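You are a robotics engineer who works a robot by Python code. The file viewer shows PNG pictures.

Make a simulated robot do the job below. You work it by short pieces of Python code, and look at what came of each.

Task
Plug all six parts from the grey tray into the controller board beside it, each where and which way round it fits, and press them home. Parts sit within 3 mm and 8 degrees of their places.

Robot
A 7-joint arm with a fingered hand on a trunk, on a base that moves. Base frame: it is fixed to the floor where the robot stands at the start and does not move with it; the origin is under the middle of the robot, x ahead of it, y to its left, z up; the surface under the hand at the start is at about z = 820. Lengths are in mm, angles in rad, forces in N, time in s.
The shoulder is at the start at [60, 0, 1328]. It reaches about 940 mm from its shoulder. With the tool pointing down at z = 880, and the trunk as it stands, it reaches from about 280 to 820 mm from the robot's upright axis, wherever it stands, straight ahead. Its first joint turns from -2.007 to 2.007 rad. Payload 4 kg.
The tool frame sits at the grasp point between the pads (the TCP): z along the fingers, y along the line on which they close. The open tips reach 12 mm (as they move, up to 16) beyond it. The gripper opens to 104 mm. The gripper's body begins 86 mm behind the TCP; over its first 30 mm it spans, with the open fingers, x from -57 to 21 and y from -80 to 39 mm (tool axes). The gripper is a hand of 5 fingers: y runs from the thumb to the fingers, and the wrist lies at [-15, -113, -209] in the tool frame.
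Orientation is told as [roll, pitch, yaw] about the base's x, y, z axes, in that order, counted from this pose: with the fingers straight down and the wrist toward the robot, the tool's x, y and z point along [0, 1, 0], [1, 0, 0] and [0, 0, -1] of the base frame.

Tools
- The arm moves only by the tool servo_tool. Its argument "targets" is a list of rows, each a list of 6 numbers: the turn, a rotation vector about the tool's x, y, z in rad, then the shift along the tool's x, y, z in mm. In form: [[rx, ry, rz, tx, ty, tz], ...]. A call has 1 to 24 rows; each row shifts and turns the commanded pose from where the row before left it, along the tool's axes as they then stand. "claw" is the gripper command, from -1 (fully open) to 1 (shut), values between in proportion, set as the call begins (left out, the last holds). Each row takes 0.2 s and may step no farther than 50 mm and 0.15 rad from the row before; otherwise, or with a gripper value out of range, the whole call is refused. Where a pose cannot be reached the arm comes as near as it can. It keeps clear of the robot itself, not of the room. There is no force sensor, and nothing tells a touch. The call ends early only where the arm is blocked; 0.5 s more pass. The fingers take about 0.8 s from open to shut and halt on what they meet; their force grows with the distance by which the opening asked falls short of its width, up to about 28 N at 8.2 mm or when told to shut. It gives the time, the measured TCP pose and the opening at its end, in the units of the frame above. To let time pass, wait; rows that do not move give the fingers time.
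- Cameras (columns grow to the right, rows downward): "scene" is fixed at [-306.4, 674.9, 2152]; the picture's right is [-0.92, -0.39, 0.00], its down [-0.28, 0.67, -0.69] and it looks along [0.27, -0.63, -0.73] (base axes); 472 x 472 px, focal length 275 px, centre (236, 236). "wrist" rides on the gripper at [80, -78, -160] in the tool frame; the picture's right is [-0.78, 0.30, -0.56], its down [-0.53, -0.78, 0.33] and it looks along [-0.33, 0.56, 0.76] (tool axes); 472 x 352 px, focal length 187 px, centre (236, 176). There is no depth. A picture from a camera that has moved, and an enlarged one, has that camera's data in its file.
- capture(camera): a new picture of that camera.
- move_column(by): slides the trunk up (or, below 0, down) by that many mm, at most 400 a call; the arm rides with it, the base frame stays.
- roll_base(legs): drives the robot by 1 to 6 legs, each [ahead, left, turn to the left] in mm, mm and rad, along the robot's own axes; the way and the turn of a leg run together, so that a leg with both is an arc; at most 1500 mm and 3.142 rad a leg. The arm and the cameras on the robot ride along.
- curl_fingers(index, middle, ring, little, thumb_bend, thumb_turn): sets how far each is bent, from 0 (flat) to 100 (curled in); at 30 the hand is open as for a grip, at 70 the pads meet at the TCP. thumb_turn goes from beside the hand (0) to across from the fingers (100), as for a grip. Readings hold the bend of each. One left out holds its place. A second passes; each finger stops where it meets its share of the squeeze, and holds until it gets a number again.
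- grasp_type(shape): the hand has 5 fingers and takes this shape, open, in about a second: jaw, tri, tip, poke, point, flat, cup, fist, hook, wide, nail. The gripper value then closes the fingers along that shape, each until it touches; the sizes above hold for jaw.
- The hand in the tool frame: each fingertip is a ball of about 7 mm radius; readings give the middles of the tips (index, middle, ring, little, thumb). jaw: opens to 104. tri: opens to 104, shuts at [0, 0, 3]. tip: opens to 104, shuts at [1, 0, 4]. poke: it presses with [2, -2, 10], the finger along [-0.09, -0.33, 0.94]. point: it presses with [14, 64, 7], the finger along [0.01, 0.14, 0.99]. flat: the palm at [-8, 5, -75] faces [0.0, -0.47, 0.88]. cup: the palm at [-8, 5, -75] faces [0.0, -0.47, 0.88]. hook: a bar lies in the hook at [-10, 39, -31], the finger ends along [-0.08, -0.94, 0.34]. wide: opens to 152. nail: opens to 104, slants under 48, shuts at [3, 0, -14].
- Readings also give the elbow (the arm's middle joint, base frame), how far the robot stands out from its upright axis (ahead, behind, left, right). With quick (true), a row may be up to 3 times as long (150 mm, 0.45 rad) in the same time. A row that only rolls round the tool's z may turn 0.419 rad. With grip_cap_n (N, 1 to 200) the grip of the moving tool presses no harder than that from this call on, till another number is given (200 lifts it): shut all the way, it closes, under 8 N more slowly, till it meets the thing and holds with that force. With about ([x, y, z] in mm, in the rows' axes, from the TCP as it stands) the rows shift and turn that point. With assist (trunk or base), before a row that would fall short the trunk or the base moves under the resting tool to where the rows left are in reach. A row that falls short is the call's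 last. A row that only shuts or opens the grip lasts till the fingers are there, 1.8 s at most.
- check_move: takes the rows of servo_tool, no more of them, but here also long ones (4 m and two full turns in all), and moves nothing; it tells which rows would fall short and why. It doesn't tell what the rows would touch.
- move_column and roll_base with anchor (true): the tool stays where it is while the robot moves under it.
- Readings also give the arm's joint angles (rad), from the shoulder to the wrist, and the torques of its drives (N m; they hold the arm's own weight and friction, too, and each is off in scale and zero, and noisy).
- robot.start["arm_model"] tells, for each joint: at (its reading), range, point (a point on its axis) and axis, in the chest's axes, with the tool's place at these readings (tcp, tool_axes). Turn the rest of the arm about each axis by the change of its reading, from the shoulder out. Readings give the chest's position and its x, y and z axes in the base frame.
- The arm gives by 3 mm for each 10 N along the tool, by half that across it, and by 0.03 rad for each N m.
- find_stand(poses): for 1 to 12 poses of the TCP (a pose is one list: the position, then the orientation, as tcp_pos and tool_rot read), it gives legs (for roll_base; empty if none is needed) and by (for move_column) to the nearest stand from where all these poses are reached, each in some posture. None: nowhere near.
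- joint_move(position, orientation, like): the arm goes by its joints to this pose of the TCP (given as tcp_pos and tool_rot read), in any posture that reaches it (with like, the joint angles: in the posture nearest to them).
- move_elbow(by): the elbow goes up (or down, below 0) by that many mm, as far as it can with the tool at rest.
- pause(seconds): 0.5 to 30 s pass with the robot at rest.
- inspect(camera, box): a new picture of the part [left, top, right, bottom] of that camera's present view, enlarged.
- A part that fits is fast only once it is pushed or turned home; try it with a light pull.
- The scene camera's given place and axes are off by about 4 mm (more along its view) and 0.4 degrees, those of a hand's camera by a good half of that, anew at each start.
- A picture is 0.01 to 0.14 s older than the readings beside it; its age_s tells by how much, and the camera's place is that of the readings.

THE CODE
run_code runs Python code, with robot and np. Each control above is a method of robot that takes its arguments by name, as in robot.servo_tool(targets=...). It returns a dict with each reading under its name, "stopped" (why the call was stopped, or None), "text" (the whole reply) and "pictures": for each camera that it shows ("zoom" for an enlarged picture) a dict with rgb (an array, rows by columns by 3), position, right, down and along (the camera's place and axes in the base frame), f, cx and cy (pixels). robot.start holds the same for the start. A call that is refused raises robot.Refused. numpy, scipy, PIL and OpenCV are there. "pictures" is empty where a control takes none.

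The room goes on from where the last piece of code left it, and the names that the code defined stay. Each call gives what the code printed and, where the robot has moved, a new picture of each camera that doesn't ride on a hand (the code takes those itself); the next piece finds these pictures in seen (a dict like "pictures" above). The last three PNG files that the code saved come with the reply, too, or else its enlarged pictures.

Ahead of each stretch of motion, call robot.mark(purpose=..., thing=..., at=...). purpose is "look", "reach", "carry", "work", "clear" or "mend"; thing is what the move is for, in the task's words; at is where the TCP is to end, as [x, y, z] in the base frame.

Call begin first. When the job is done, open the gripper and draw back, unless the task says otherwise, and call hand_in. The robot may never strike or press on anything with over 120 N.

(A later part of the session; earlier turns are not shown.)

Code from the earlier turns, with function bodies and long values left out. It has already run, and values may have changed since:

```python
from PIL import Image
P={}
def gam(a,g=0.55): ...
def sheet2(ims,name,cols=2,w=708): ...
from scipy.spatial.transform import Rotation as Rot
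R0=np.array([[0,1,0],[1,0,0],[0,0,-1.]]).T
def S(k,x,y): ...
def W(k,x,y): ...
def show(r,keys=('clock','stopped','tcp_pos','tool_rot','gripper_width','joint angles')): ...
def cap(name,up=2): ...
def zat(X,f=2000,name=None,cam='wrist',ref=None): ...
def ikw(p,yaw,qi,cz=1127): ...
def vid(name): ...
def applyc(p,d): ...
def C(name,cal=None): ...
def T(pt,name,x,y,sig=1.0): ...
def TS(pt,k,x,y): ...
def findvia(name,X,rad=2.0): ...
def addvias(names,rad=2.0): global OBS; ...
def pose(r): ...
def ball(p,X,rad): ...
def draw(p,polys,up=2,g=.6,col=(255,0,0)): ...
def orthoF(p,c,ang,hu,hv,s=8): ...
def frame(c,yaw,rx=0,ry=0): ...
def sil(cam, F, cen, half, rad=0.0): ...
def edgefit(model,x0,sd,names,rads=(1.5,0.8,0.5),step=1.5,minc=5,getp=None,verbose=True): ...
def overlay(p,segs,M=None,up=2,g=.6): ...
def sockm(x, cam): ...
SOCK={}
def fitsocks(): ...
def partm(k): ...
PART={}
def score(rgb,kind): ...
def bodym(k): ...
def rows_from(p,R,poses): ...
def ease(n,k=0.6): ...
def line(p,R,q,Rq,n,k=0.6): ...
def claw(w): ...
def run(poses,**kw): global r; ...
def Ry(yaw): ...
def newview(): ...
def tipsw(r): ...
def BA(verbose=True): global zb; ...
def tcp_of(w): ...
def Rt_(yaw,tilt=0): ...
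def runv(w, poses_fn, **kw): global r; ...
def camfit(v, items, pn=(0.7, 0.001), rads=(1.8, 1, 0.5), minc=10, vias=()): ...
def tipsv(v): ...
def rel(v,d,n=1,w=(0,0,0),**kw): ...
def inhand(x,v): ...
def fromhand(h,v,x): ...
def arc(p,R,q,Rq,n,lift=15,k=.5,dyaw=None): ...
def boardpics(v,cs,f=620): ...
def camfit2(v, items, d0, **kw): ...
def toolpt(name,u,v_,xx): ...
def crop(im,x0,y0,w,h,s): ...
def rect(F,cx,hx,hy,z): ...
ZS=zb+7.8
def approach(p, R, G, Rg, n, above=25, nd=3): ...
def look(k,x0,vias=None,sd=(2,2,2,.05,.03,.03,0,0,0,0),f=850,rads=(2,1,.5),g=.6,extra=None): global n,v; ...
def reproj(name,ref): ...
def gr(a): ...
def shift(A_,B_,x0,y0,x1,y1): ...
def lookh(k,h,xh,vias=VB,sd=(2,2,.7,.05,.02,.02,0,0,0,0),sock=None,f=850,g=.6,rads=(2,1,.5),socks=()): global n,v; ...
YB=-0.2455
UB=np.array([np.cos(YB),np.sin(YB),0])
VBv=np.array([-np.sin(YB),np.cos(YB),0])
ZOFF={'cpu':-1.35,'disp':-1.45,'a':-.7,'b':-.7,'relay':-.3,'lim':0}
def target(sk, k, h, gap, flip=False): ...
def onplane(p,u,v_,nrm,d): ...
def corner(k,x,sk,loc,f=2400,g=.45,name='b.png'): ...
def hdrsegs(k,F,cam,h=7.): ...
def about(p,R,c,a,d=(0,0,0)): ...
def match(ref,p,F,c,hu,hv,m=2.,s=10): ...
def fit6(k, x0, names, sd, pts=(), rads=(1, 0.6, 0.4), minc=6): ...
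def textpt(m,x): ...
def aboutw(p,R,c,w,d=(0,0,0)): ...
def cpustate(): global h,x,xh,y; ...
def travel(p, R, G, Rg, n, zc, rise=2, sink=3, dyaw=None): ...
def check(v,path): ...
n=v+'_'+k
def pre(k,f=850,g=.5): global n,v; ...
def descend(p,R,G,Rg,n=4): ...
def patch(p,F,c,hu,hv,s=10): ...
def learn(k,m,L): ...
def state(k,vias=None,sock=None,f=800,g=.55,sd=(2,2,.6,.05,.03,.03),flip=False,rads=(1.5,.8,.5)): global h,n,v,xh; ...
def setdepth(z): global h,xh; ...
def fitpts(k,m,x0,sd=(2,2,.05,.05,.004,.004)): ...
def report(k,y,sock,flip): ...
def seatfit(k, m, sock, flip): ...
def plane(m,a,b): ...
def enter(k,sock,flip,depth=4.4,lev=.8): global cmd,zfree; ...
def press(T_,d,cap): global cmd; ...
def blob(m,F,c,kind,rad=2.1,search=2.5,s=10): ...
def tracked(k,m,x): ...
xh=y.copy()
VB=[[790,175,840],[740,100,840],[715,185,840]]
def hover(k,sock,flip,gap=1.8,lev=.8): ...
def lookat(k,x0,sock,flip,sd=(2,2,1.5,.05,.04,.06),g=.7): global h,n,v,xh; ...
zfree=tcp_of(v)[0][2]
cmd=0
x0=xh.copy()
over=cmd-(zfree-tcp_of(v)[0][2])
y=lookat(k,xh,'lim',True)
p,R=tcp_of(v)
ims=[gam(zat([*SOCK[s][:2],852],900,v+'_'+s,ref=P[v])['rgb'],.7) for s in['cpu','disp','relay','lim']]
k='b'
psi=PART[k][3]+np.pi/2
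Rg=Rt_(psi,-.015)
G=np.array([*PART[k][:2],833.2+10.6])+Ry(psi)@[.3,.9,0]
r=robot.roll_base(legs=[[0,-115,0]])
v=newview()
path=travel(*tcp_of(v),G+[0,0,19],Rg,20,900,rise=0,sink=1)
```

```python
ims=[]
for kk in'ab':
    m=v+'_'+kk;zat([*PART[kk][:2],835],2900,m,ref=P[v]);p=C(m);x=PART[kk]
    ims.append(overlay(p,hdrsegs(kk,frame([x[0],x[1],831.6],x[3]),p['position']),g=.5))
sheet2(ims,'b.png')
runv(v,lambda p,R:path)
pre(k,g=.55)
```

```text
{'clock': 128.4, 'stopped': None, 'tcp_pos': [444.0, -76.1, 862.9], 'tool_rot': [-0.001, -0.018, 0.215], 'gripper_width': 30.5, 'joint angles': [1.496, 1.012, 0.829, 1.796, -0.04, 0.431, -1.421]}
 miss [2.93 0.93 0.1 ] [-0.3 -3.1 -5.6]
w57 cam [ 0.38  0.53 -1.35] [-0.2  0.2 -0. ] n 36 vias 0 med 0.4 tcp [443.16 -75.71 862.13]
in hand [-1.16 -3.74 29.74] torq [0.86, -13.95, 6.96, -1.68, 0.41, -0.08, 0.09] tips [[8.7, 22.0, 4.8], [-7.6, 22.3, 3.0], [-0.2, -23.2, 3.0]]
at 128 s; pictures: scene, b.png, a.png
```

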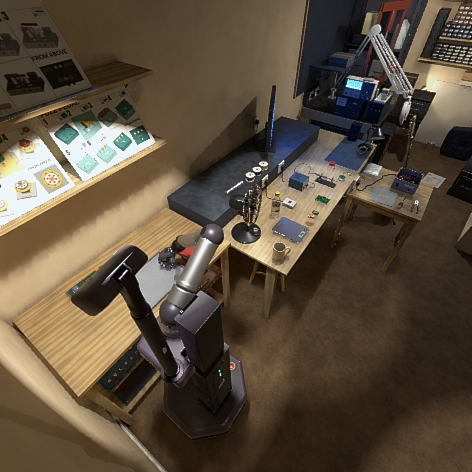

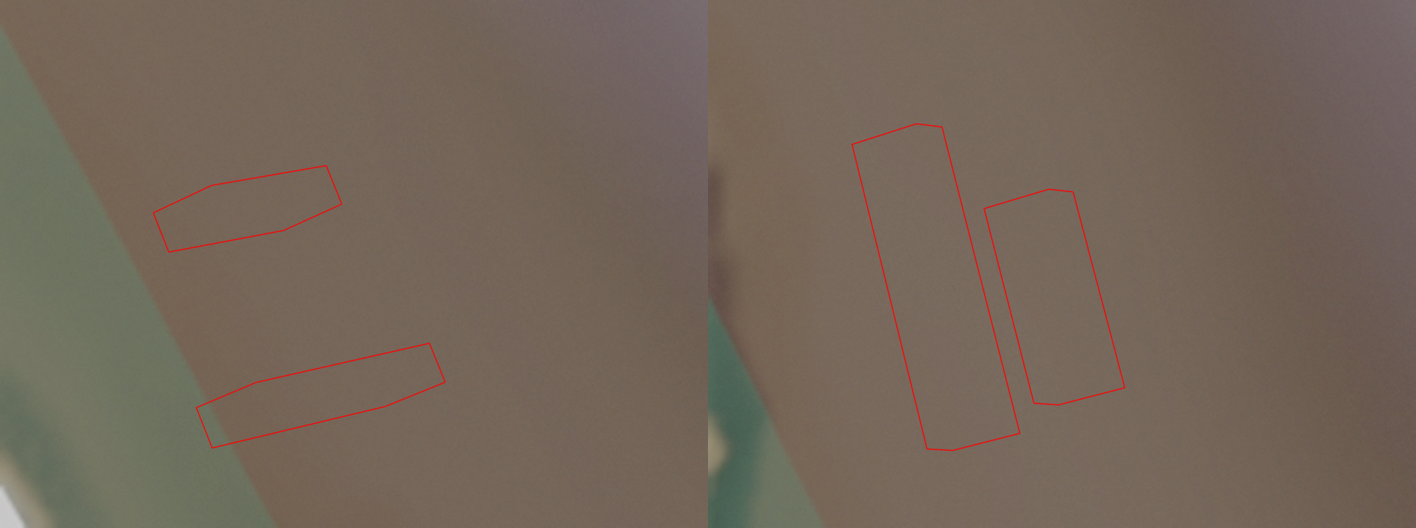

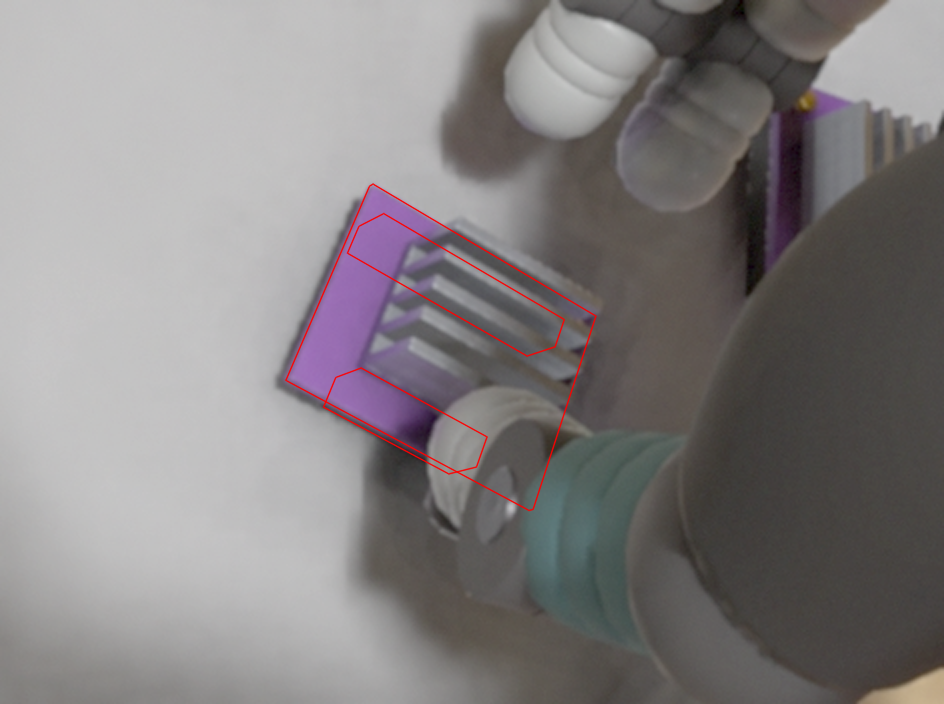

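```python
G[2]=833.2+11.4
runv(v,lambda p,R:descend(p,R,G,Rg))
pre(k,g=.55)
x=PART[k];m=v+'_z';o,Rp=frame(x[:3],x[3]);zat(o+Rp@[-6,-12,-4],2000,m,ref=P[v]);p=C(m)
Image.fromarray(np.vstack([overlay(p,hdrsegs(k,frame([x[0],x[1],831.6],x[3]),p['position']),g=.45),draw(p,[],g=.45)])).save('b.png')
```

```text
{'clock': 129.6, 'stopped': None, 'tcp_pos': [442.0, -76.7, 846.6], 'tool_rot': [0.001, -0.017, 0.227], 'gripper_width': 30.5, 'joint angles': [1.491, 1.056, 0.813, 1.782, -0.058, 0.419, -1.443]}
 miss [0.93 0.33 2.  ] [ 1.4 -1.7  6.4]
w58 cam [ 0.59 -0.17 -0.93] [0.1 0.3 0.1] n 34 vias 0 med 0.26 tcp [440.69 -76.92 845.75]
in hand [-0.52 -0.78 13.42] torq [0.79, -13.49, 6.38, -2.22, 0.28, -0.09, -0.01] tips [[8.7, 22.0, 4.8], [-7.6, 22.3, 3.0], [-0.2, -23.2, 3.0]]
at 130 s; pictures: scene, a.png, b.png
```

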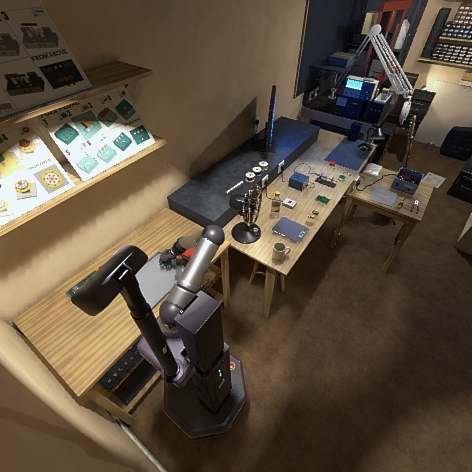

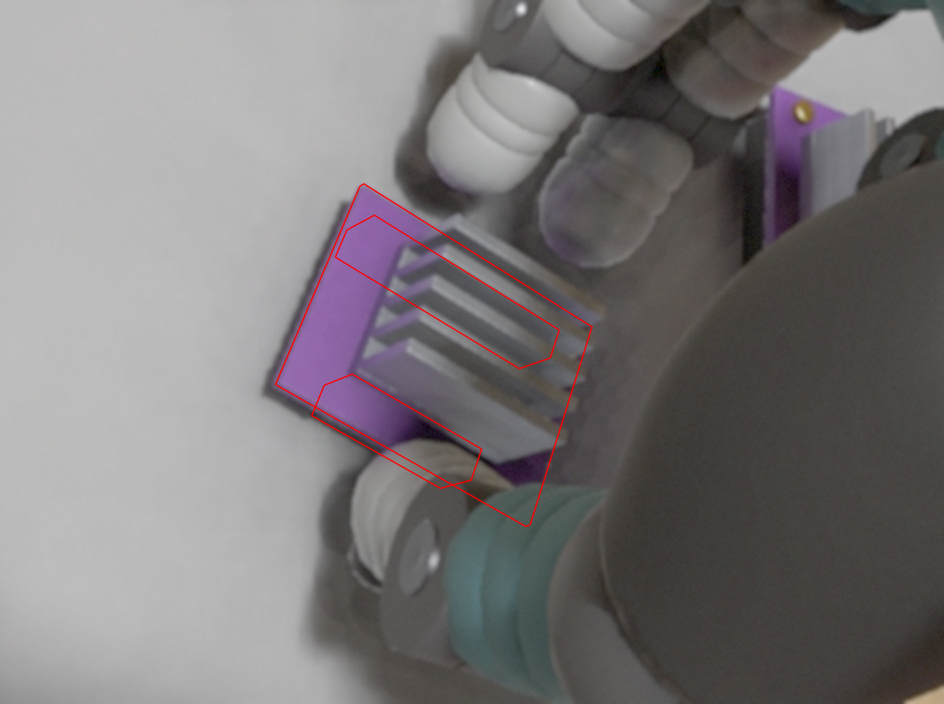

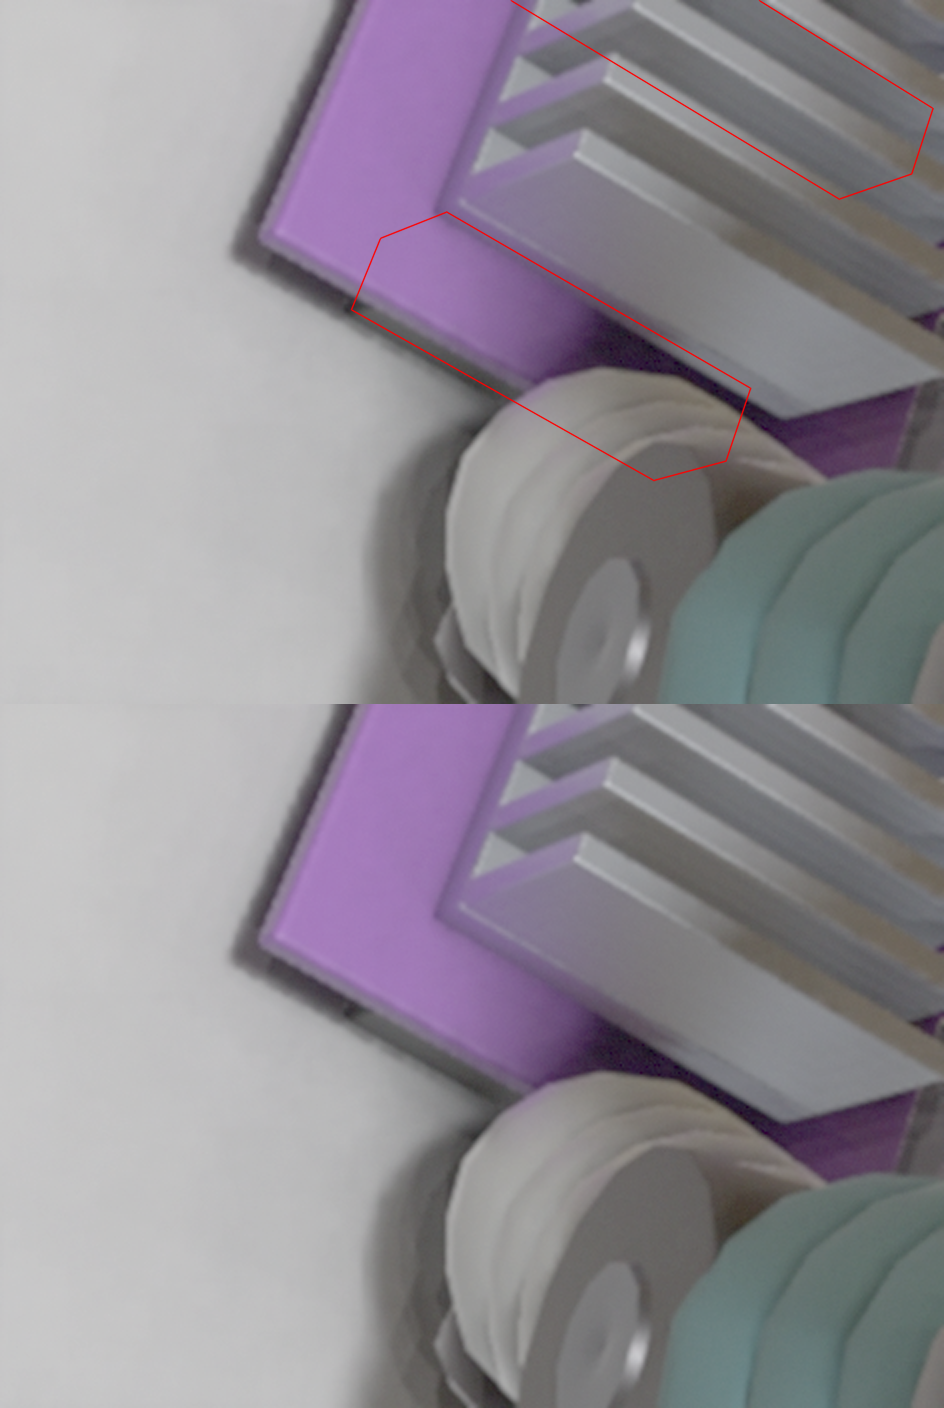

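```python
learn(k,n,[([-10,2,15.0],3.,6.5)])
xh=PART[k].copy();h=inhand(xh,v);setdepth(13.7)
r=robot.servo_tool(targets=[[0,0,0,0,0,0]],claw=1,grip_cap_n=6);show(r)
y=state(k,sd=(2,2,.1,.08,.02,.02),g=.55,rads=(2,1.2,.8,.5))
```

```text
{'clock': 131.3, 'stopped': None, 'tcp_pos': [442.1, -76.7, 846.6], 'tool_rot': [0.001, -0.017, 0.226], 'gripper_width': 14.1, 'joint angles': [1.491, 1.056, 0.812, 1.782, -0.058, 0.419, -1.443]}
w59 pts 1 in hand [-1.11 -1.23 13.67] slid [-0.46 -0.58 -0.03] [ 11. -13.  13.] sd [0.12 0.06 0.1 ] tilt [-0.011 -0.013] torq [1.61, -14.04, 6.85, -1.69] tips [[7.8, 12.7, 4.6], [-8.5, 12.6, 3.3], [-0.6, -16.5, 3.4]]
at 131 s; pictures: scene, a.png
```

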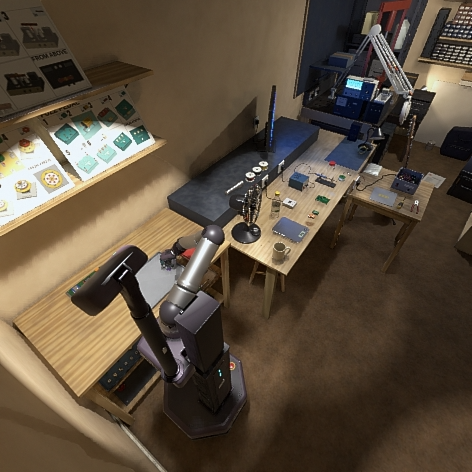

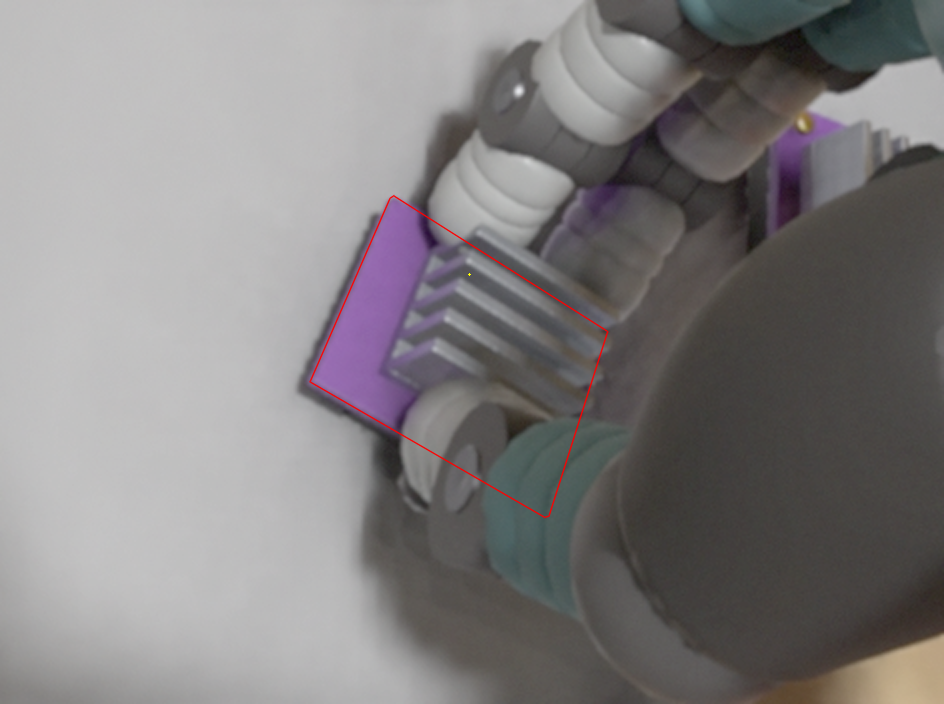

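```python
q,Rq=target('ax1',k,h,3.5);print(q,Rot.from_matrix(Rq@R0.T).as_euler('xyz'))
robot.mark(purpose='carry',thing='axis driver 1',at=q.tolist())
path=travel(*tcp_of(v),q,Rq,19,892,rise=2,sink=1);check(v,path)
runv(v,lambda p,R:path)
VB=[[735,295,840],[760,225,840],[800,290,840]]
y=state(k,VB,'ax1',sd=(2,2,.15,.05,.015,.015),g=.6)
corner(k,y,'ax1',[-8,-10,-4])
```

```text
[759.80931478 264.45695037 871.67299848] [ 0.01493396 -0.02821977  1.34487305]
max turn 0.082 max step 34.3 every row is in reach
{'clock': 135.9, 'stopped': None, 'tcp_pos': [762.5, 264.9, 871.7], 'tool_rot': [0.014, -0.025, 1.339], 'gripper_width': 14.1, 'joint angles': [0.333, 1.347, 0.894, 0.935, -0.225, 1.047, -1.494]}
 miss [2.69 0.44 0.03] [-3.3 -0.2 -5.9]
w60 cam [-0.79 -0.94  0.42] [ 0.8 -0.4 -0. ] n 0 vias 23 med 0.21 tcp [761.53 264.64 871.07]
w60 pts 1 in hand [-1.55 -1.64 13.54] slid [-0.44 -0.41 -0.13] [ 11.  -7. -12.] sd [0.1  0.12 0.14] tilt [-0.014 -0.009] torq [0.97, -19.67, 6.67, -3.06] tips [[7.8, 12.7, 4.6], [-8.5, 12.6, 3.3], [-0.6, -16.5, 3.4]]
   yaw 0.0061 [2.09, 0.11, 3.0] [2.09, -0.07, 2.75] [2.21, 0.08, 3.23] [2.21, -0.04, 3.07]
at 136 s; pictures: scene, a.png, b.png
```

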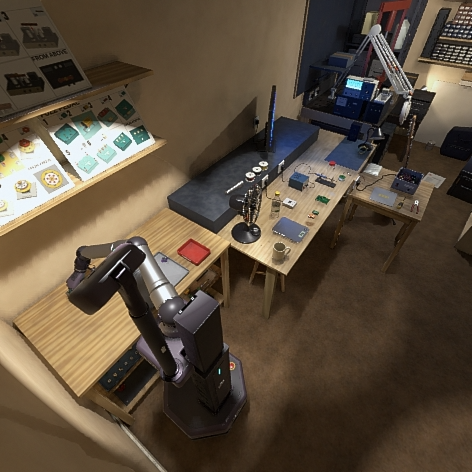

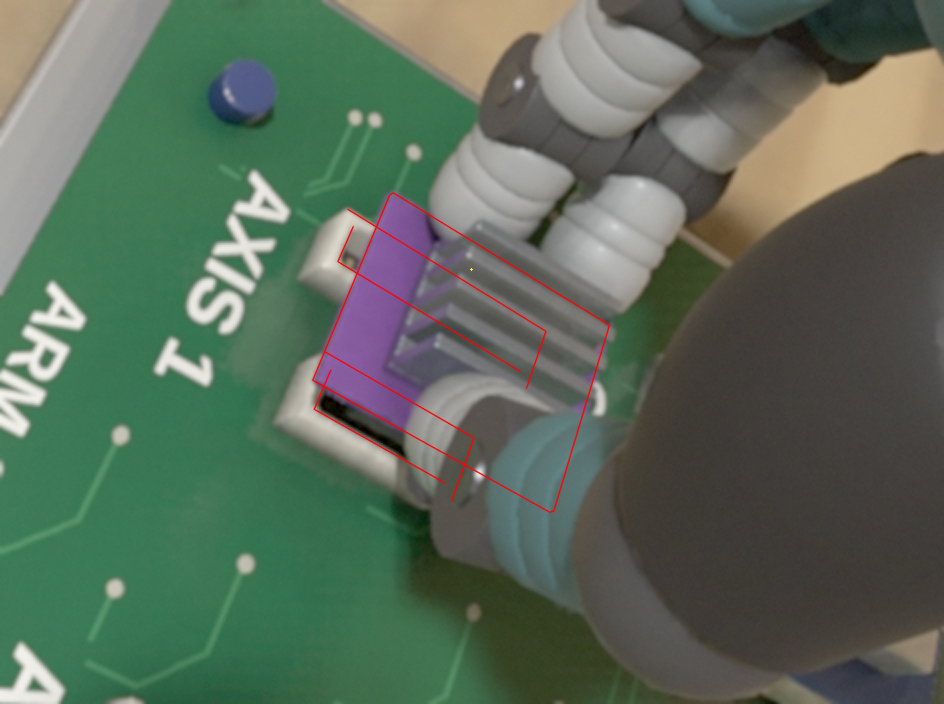

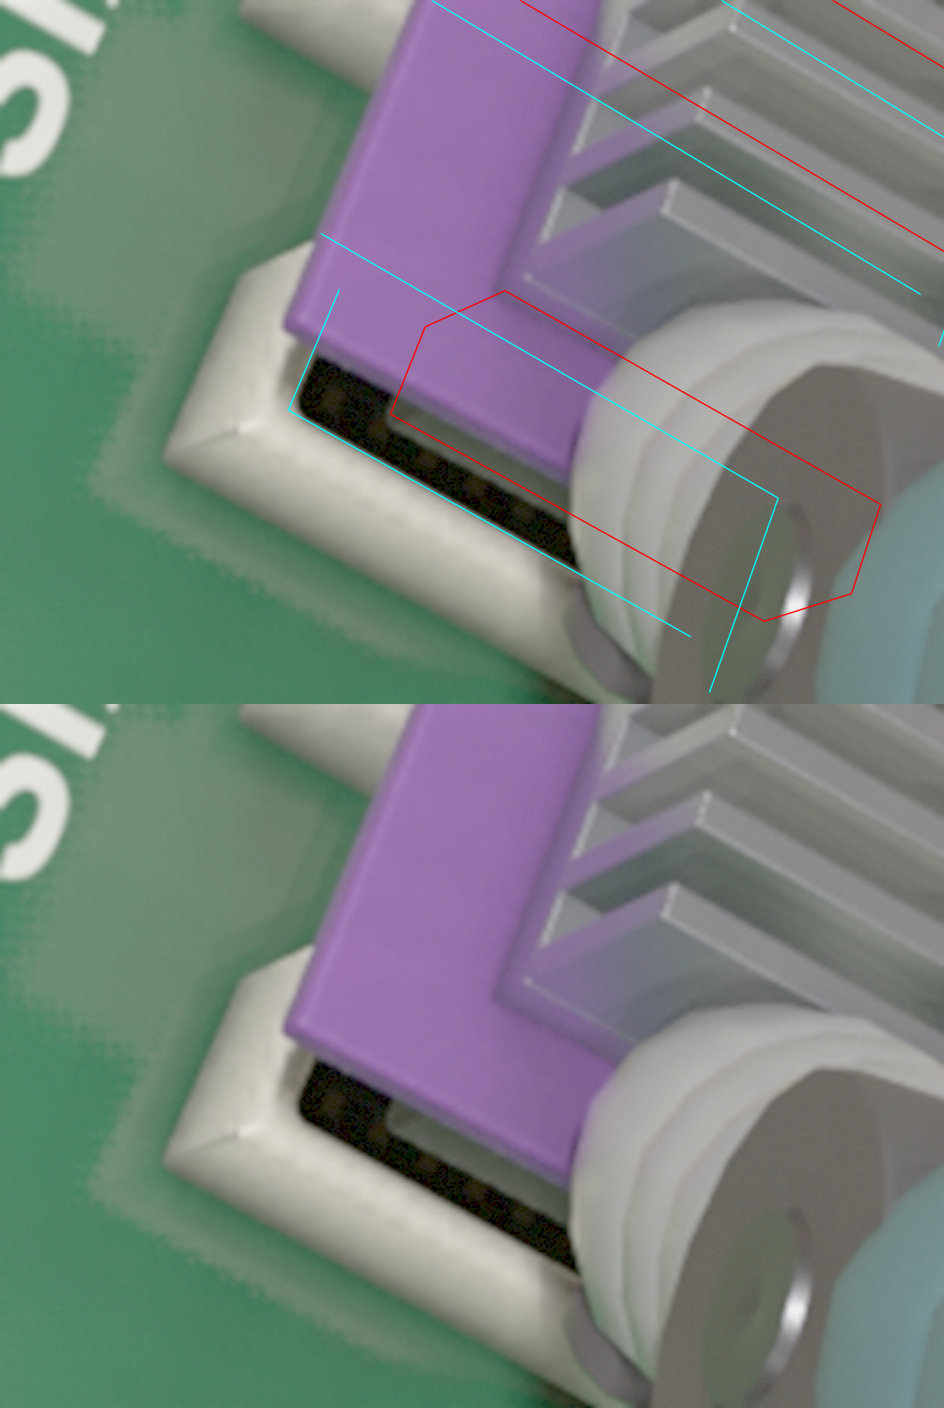

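```python
xh[:3]+=-.25*VBv-.15*UB
hover(k,'ax1',False,1.4,lev=.6)
y=state(k,VB,'ax1',sd=(2,2,.1,.05,.01,.01),g=.6)
corner(k,y,'ax1',[-8,-10,-4])
```

```text
yaw 0.0061 tilt [-0.014 -0.009] pins [[1.94, -0.14, 3.0], [1.94, -0.32, 2.75], [2.06, -0.17, 3.23], [2.06, -0.29, 3.07]]
{'clock': 137.5, 'stopped': None, 'tcp_pos': [760.8, 263.3, 869.6], 'tool_rot': [0.02, -0.031, 1.34], 'gripper_width': 14.3, 'joint angles': [0.339, 1.354, 0.895, 0.935, -0.222, 1.051, -1.497]}
 miss [ 1.08 -1.86  0.13] [-1.4  1.6  6.8]
w61 cam [-0.53 -0.66  0.59] [0.2 0.2 0.6] n 0 vias 20 med 0.18 tcp [759.6  263.91 868.51]
w61 pts 1 in hand [-1.17 -1.8  13.5 ] slid [ 0.37 -0.16 -0.05] [ 0.  6. 10.] sd [0.07 0.1  0.1 ] tilt [-0.009  0.007] torq [1.75, -20.25, 6.84, -2.98] tips [[8.7, 12.3, 3.9], [-8.5, 12.6, 3.3], [-0.6, -16.5, 3.4]]
   yaw -0.003 [-0.14, -1.25, 0.29] [-0.14, -1.17, 0.51] [-0.19, -1.24, 0.5] [-0.19, -1.18, 0.64]
at 138 s; pictures: scene, a.png, b.png
```

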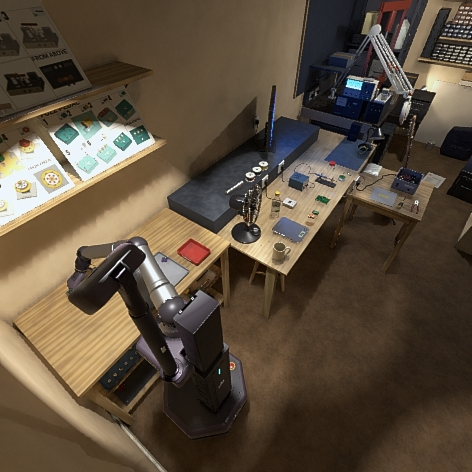

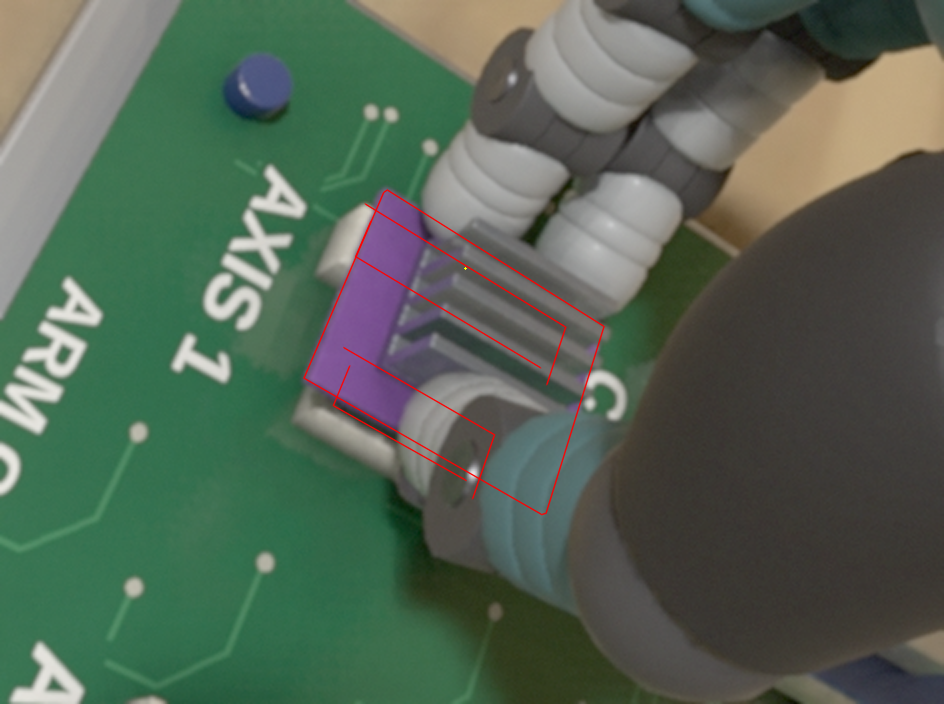

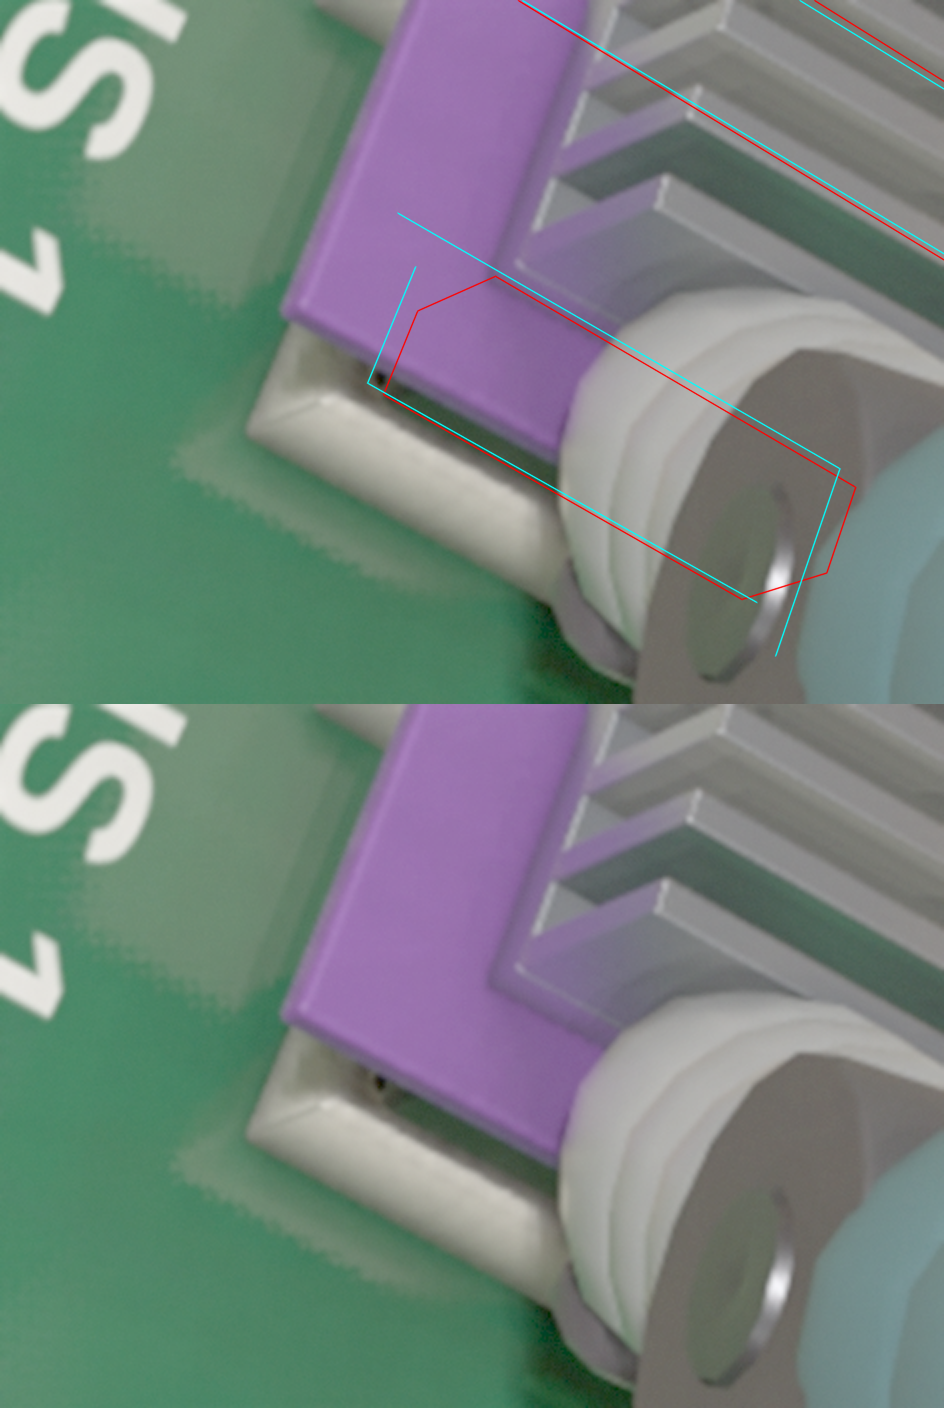

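```python
robot.mark(purpose='work',thing='axis driver 1',at=[760,265,859])
zfree=tcp_of(v)[0][2];cmd=4.5;d=1.25*VBv+.15*UB
runv(v,lambda p,R:[(p+d+[0,0,-z_],R) for z_ in(0,0,1.5,3,4.5)])
y=state(k,VB,'ax1',sd=(2,2,.2,.05,.02,.02),g=.6)
corner(k,y,'ax1',[-8,-10,-4])
```

```text
{'clock': 138.8, 'stopped': None, 'tcp_pos': [760.0, 265.2, 866.8], 'tool_rot': [0.02, -0.031, 1.341], 'gripper_width': 14.3, 'joint angles': [0.335, 1.361, 0.894, 0.932, -0.222, 1.047, -1.501]}
 miss [-0.05  0.12  2.79] [ 0.1 -3.8  0.7]
w62 cam [-0.12  0.08 -0.55] [ 0.2 -0.5 -0.5] n 0 vias 20 med 0.22 tcp [760.05 264.83 865.76]
w62 pts 1 in hand [-1.   -1.35 13.31] slid [ 0.17  0.45 -0.18] [-16.  14.  -0.] sd [0.11 0.12 0.18] tilt [0.011 0.019] torq [2.67, -17.48, 5.13, -2.41] tips [[8.7, 12.3, 3.9], [-8.5, 12.6, 3.3], [-0.6, -16.5, 3.4]]
   yaw -0.0032 [-0.15, 0.39, -2.24] [-0.15, 0.48, -1.7] [-0.21, 0.4, -2.35] [-0.21, 0.46, -2.0]
at 139 s; pictures: scene, a.png, b.png
```

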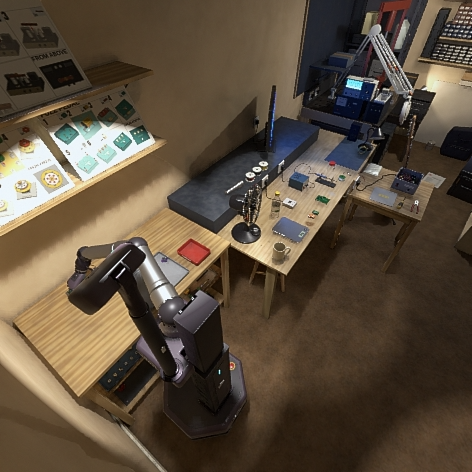

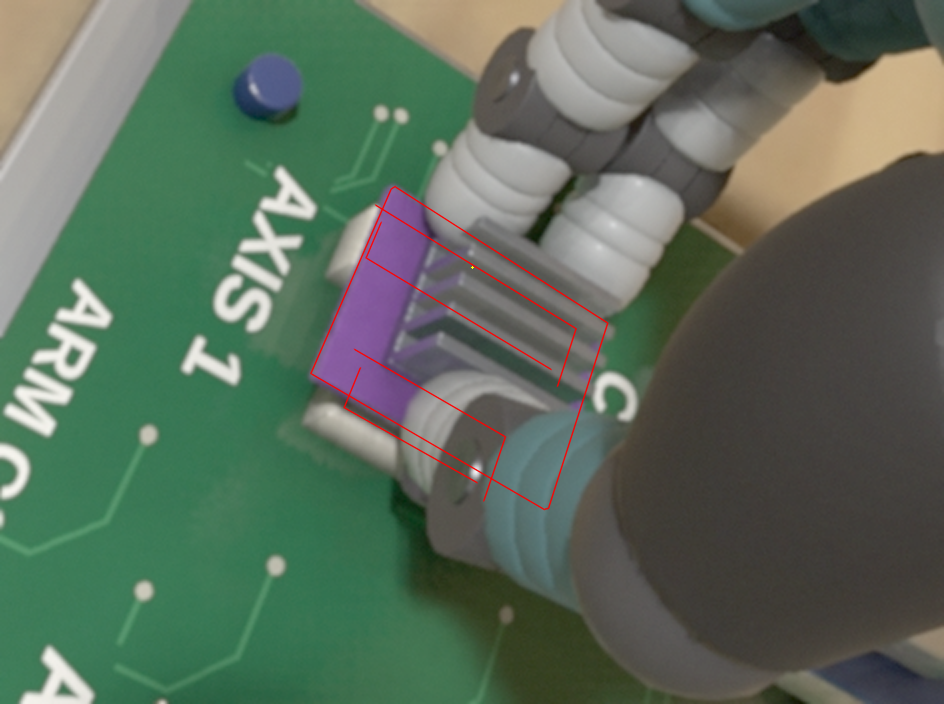

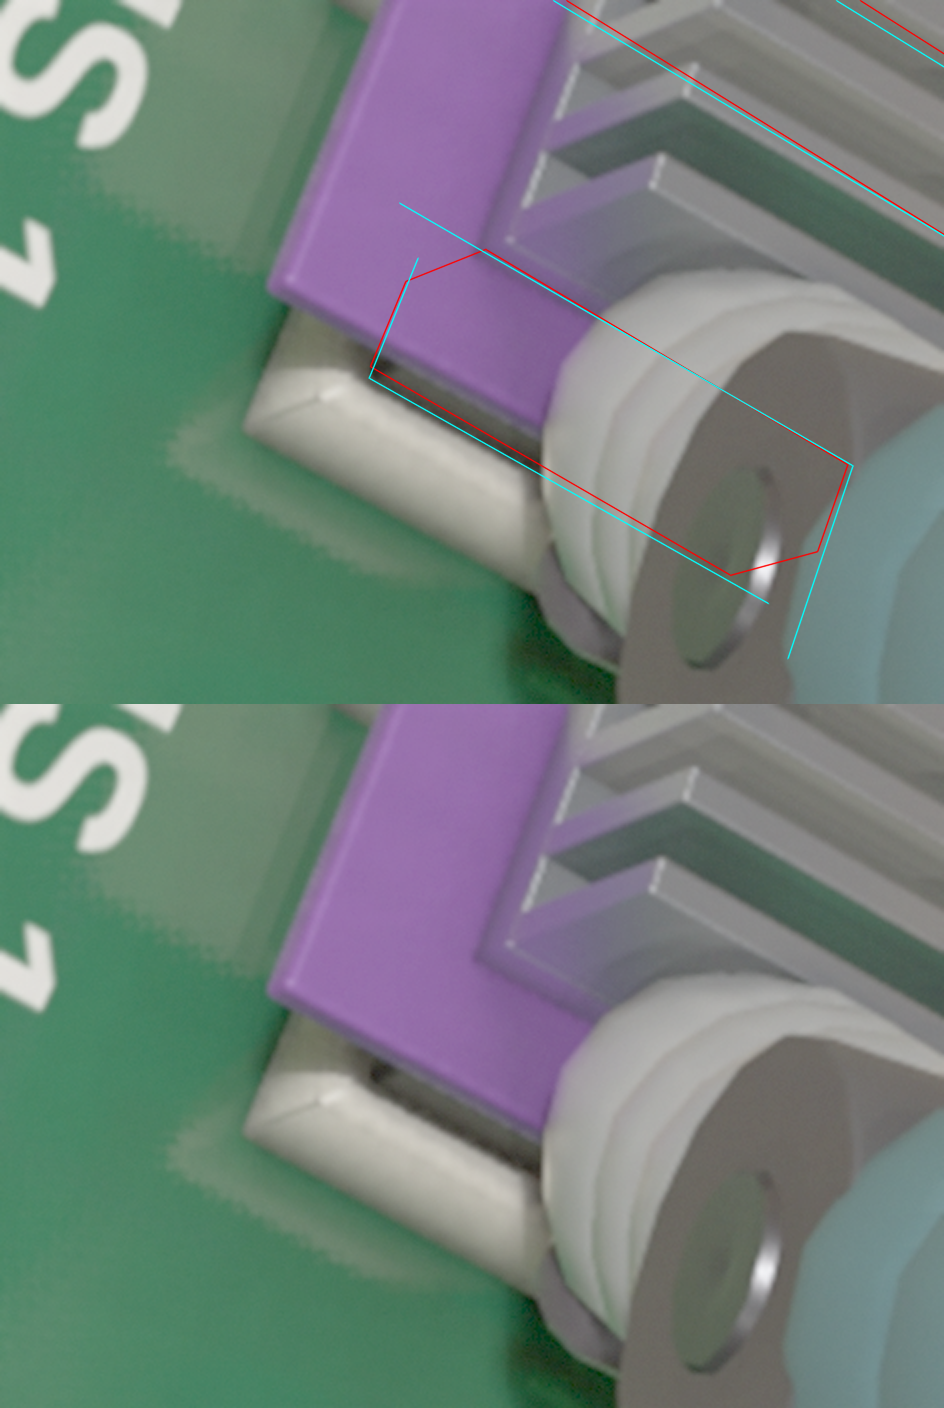

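```python
press(19,-.2*VBv,15)
x0=PART[k].copy();x0[:2]=SOCK['ax1'][:2];x0[2]=ZS+.3-ZOFF[k];x0[3]=YB
y=lookat(k,x0,'ax1',False,sd=(.3,.3,1.5,.02,.02,.02),g=.6);over=cmd-(zfree-tcp_of(v)[0][2]);print('overtravel',over);z1=seatfit(k,n,'ax1',False)[2]
corner(k,y,'ax1',[-8,-10,-4])
```

```text
{'clock': 140.4, 'stopped': None, 'tcp_pos': [762.0, 265.0, 857.9], 'tool_rot': [0.012, -0.04, 1.34], 'gripper_width': 13.6, 'joint angles': [0.33, 1.382, 0.892, 0.915, -0.22, 1.04, -1.517]}
 miss [ 2.    0.37 11.14] [ 4.2 -9.7  0. ]
w63 cam [-0.21 -0.29 -1.45] [ 0.1 -0.3  0.2] n 0 vias 20 med 0.22 tcp [761.1  265.19 858.27]
pts 1 in hand [-0.23 -2.29 10.38] torq [1.59, -7.27, -1.36, -0.03] tips [[8.2, 12.5, 3.8], [-9.5, 11.5, 2.5], [0.2, -14.6, 3.0]]
   yaw -0.0057 tilt [ 0.006 -0.007] pins [[0.39, -0.07, -6.49], [0.39, 0.09, -6.7], [0.28, -0.05, -6.64], [0.28, 0.06, -6.78]]
overtravel 13.254218527938633
   seat: marks 1 underside over rim 0.37 uv [ 0.13 -0.11]
at 140 s; pictures: scene, a.png, b.png
```

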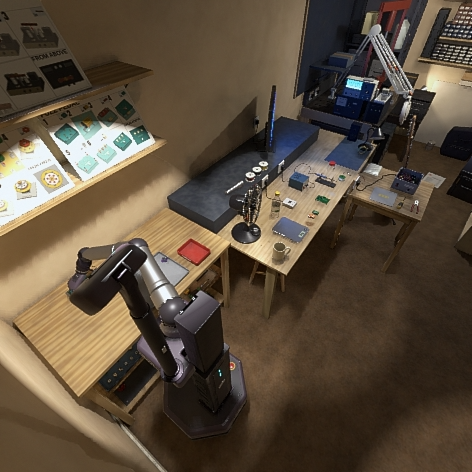

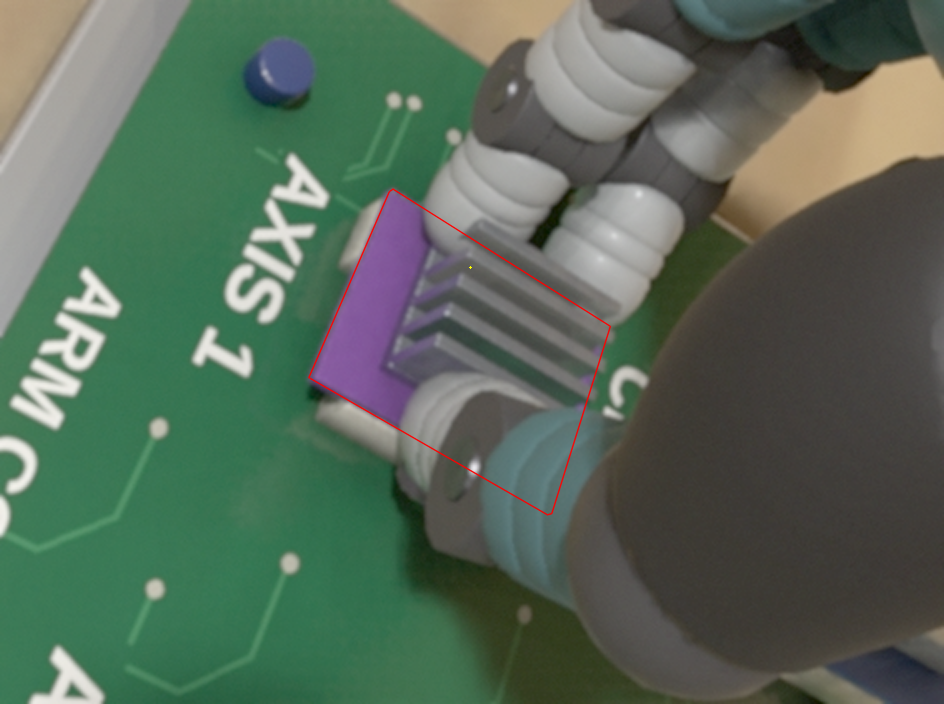

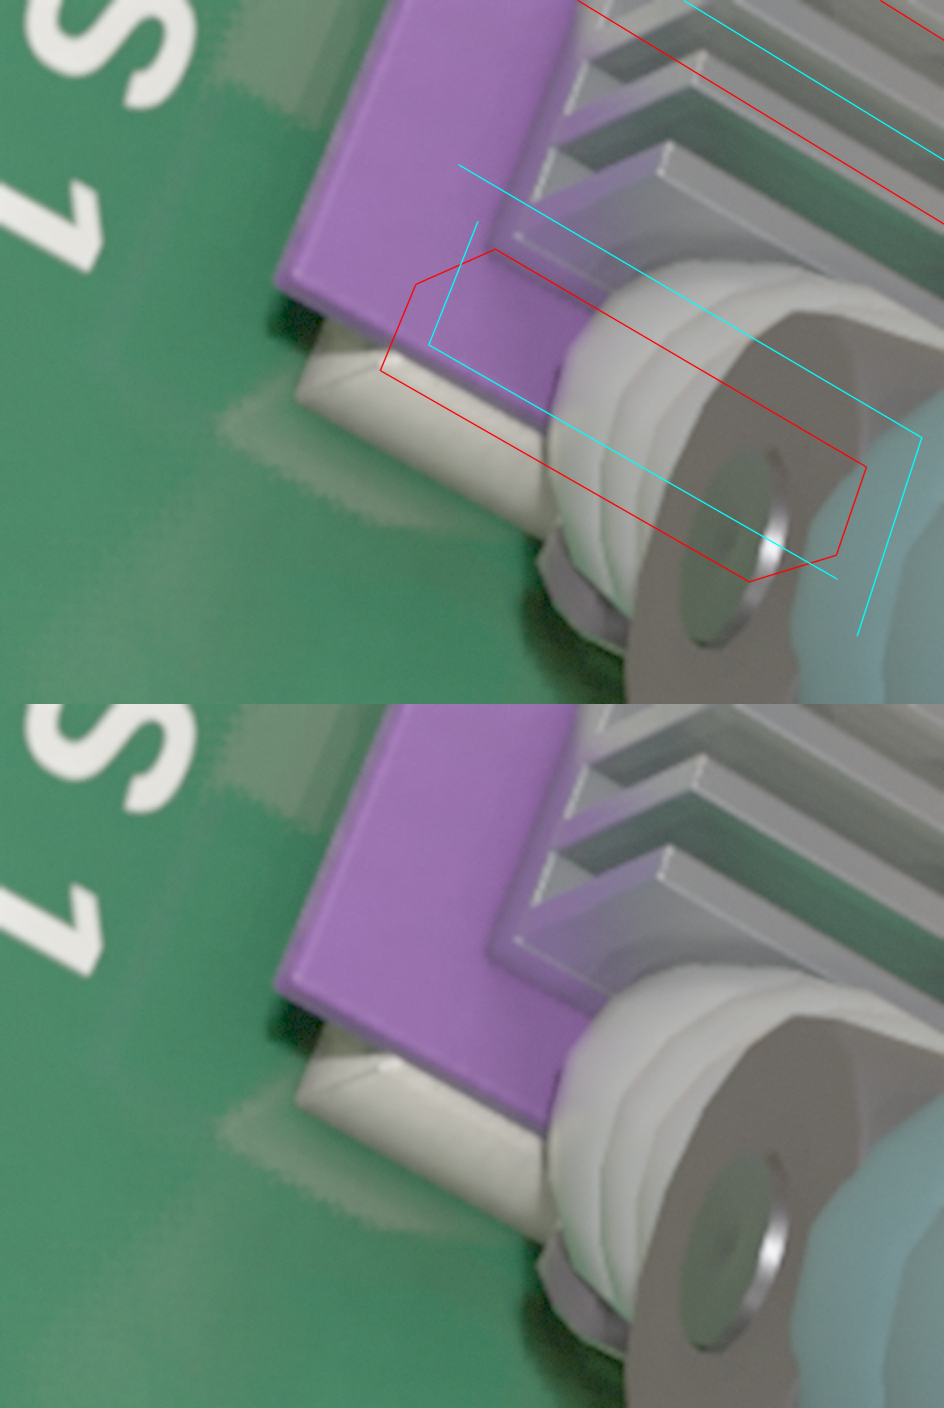

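```python
rel(v,[0,0,over+3],3)
y=lookat(k,xh,'ax1',False,sd=(.3,.3,1.5,.02,.02,.02),g=.6);z2=seatfit(k,n,'ax1',False)[2]
if abs(z2-z1)<.6:
    robot.mark(purpose='clear',thing='axis driver 1',at=[761,265,900])
    r=robot.servo_tool(targets=[[0,0,0,0,0,0]],claw=claw(25.5));show(r);print(r['fingertips'])
    k='a';psi=PART[k][3]+np.pi/2;Rg=Rt_(psi,-.015)
    G=np.array([*PART[k][:2],833.2+11.4])+Ry(psi)@[0.0,1.6,0]
    p,R=tcp_of(v);path=travel(p+[0,0,0],R,G+[0,0,17],Rg,18,900,rise=2,sink=1);check(v,path)
```

```text
{'clock': 141.3, 'stopped': None, 'tcp_pos': [760.9, 264.7, 859.0], 'tool_rot': [0.021, -0.03, 1.341], 'gripper_width': 13.4, 'joint angles': [0.333, 1.37, 0.888, 0.929, -0.22, 1.042, -1.508]}
 miss [ -0.2   -0.49 -15.52] [-5.8 10.8  2.2]
w64 cam [-0.18 -0.35 -0.26] [0.  0.1 0.6] n 0 vias 20 med 0.17 tcp [760.47 264.52 859.52]
pts 1 in hand [-0.61 -1.7  11.18] torq [3.0, -19.89, 5.76, -2.66] tips [[8.2, 12.5, 3.8], [-9.5, 11.5, 2.5], [0.2, -14.6, 3.0]]
   yaw -0.0063 tilt [ 0.006 -0.   ] pins [[0.17, -0.35, -6.12], [0.17, -0.17, -6.12], [0.05, -0.32, -6.23], [0.05, -0.2, -6.23]]
   seat: marks 1 underside over rim 0.53 uv [ 0.22 -0.17]
{'clock': 142.8, 'stopped': None, 'tcp_pos': [761.1, 263.4, 861.7], 'tool_rot': [0.02, -0.032, 1.34], 'gripper_width': 26.4, 'joint angles': [0.333, 1.367, 0.888, 0.932, -0.22, 1.042, -1.506]}
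[[7.9, 20.0, 3.6], [-7.7, 20.8, 3.7], [-25.1, -6.6, -57.1], [-36.9, -8.0, -62.9], [-0.3, -21.4, 3.1]]
max turn 0.055 max step 36.0 every row is in reach
at 143 s; pictures: scene, a.png
```

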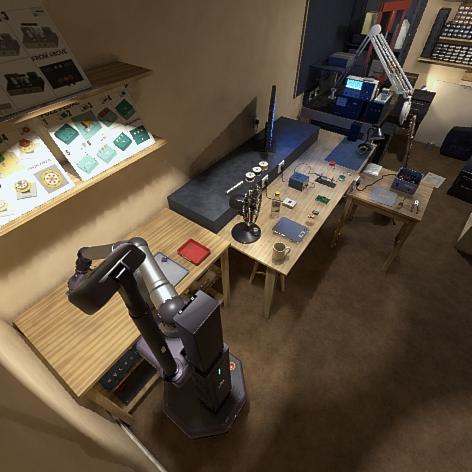

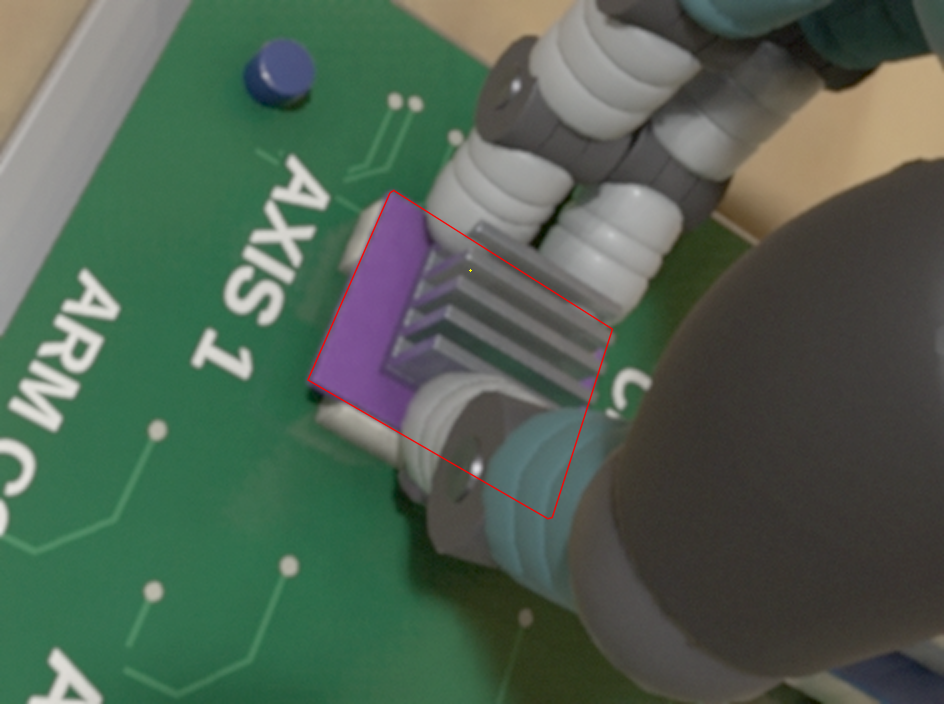

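```python
robot.mark(purpose='reach',thing='axis driver 2',at=G.tolist())
runv(v,lambda p,R:path)
pre(k,g=.55)
for t in tipsv(v)[[0,1,4]]:print(round(t@UB,1),round(t@VBv,1),round(t[2],1))
```

```text
{'clock': 147.2, 'stopped': None, 'tcp_pos': [497.4, -115.9, 863.3], 'tool_rot': [-0.001, -0.016, 2.048], 'gripper_width': 26.4, 'joint angles': [0.908, 1.382, 0.817, 0.794, -0.541, 1.789, -2.628]}
 miss [-2.54  0.89  1.7 ] [ 1.3 -0.4 -4.7]
w65 cam [-0.9  -0.27 -0.9 ] [ 0.1 -0.4  0.1] n 26 vias 0 med 0.4 tcp [ 496.   -116.07  862.36]
in hand [-3.14 -4.49 30.08] torq [1.03, -20.61, 5.08, -2.58, 0.3, 0.73, 0.04] tips [[7.9, 20.0, 3.6], [-7.7, 20.8, 3.7], [-0.3, -21.4, 3.1]]
490.1 17.7 859.0
501.3 28.7 859.0
523.7 -7.8 859.0
at 147 s; pictures: scene, a.png
```

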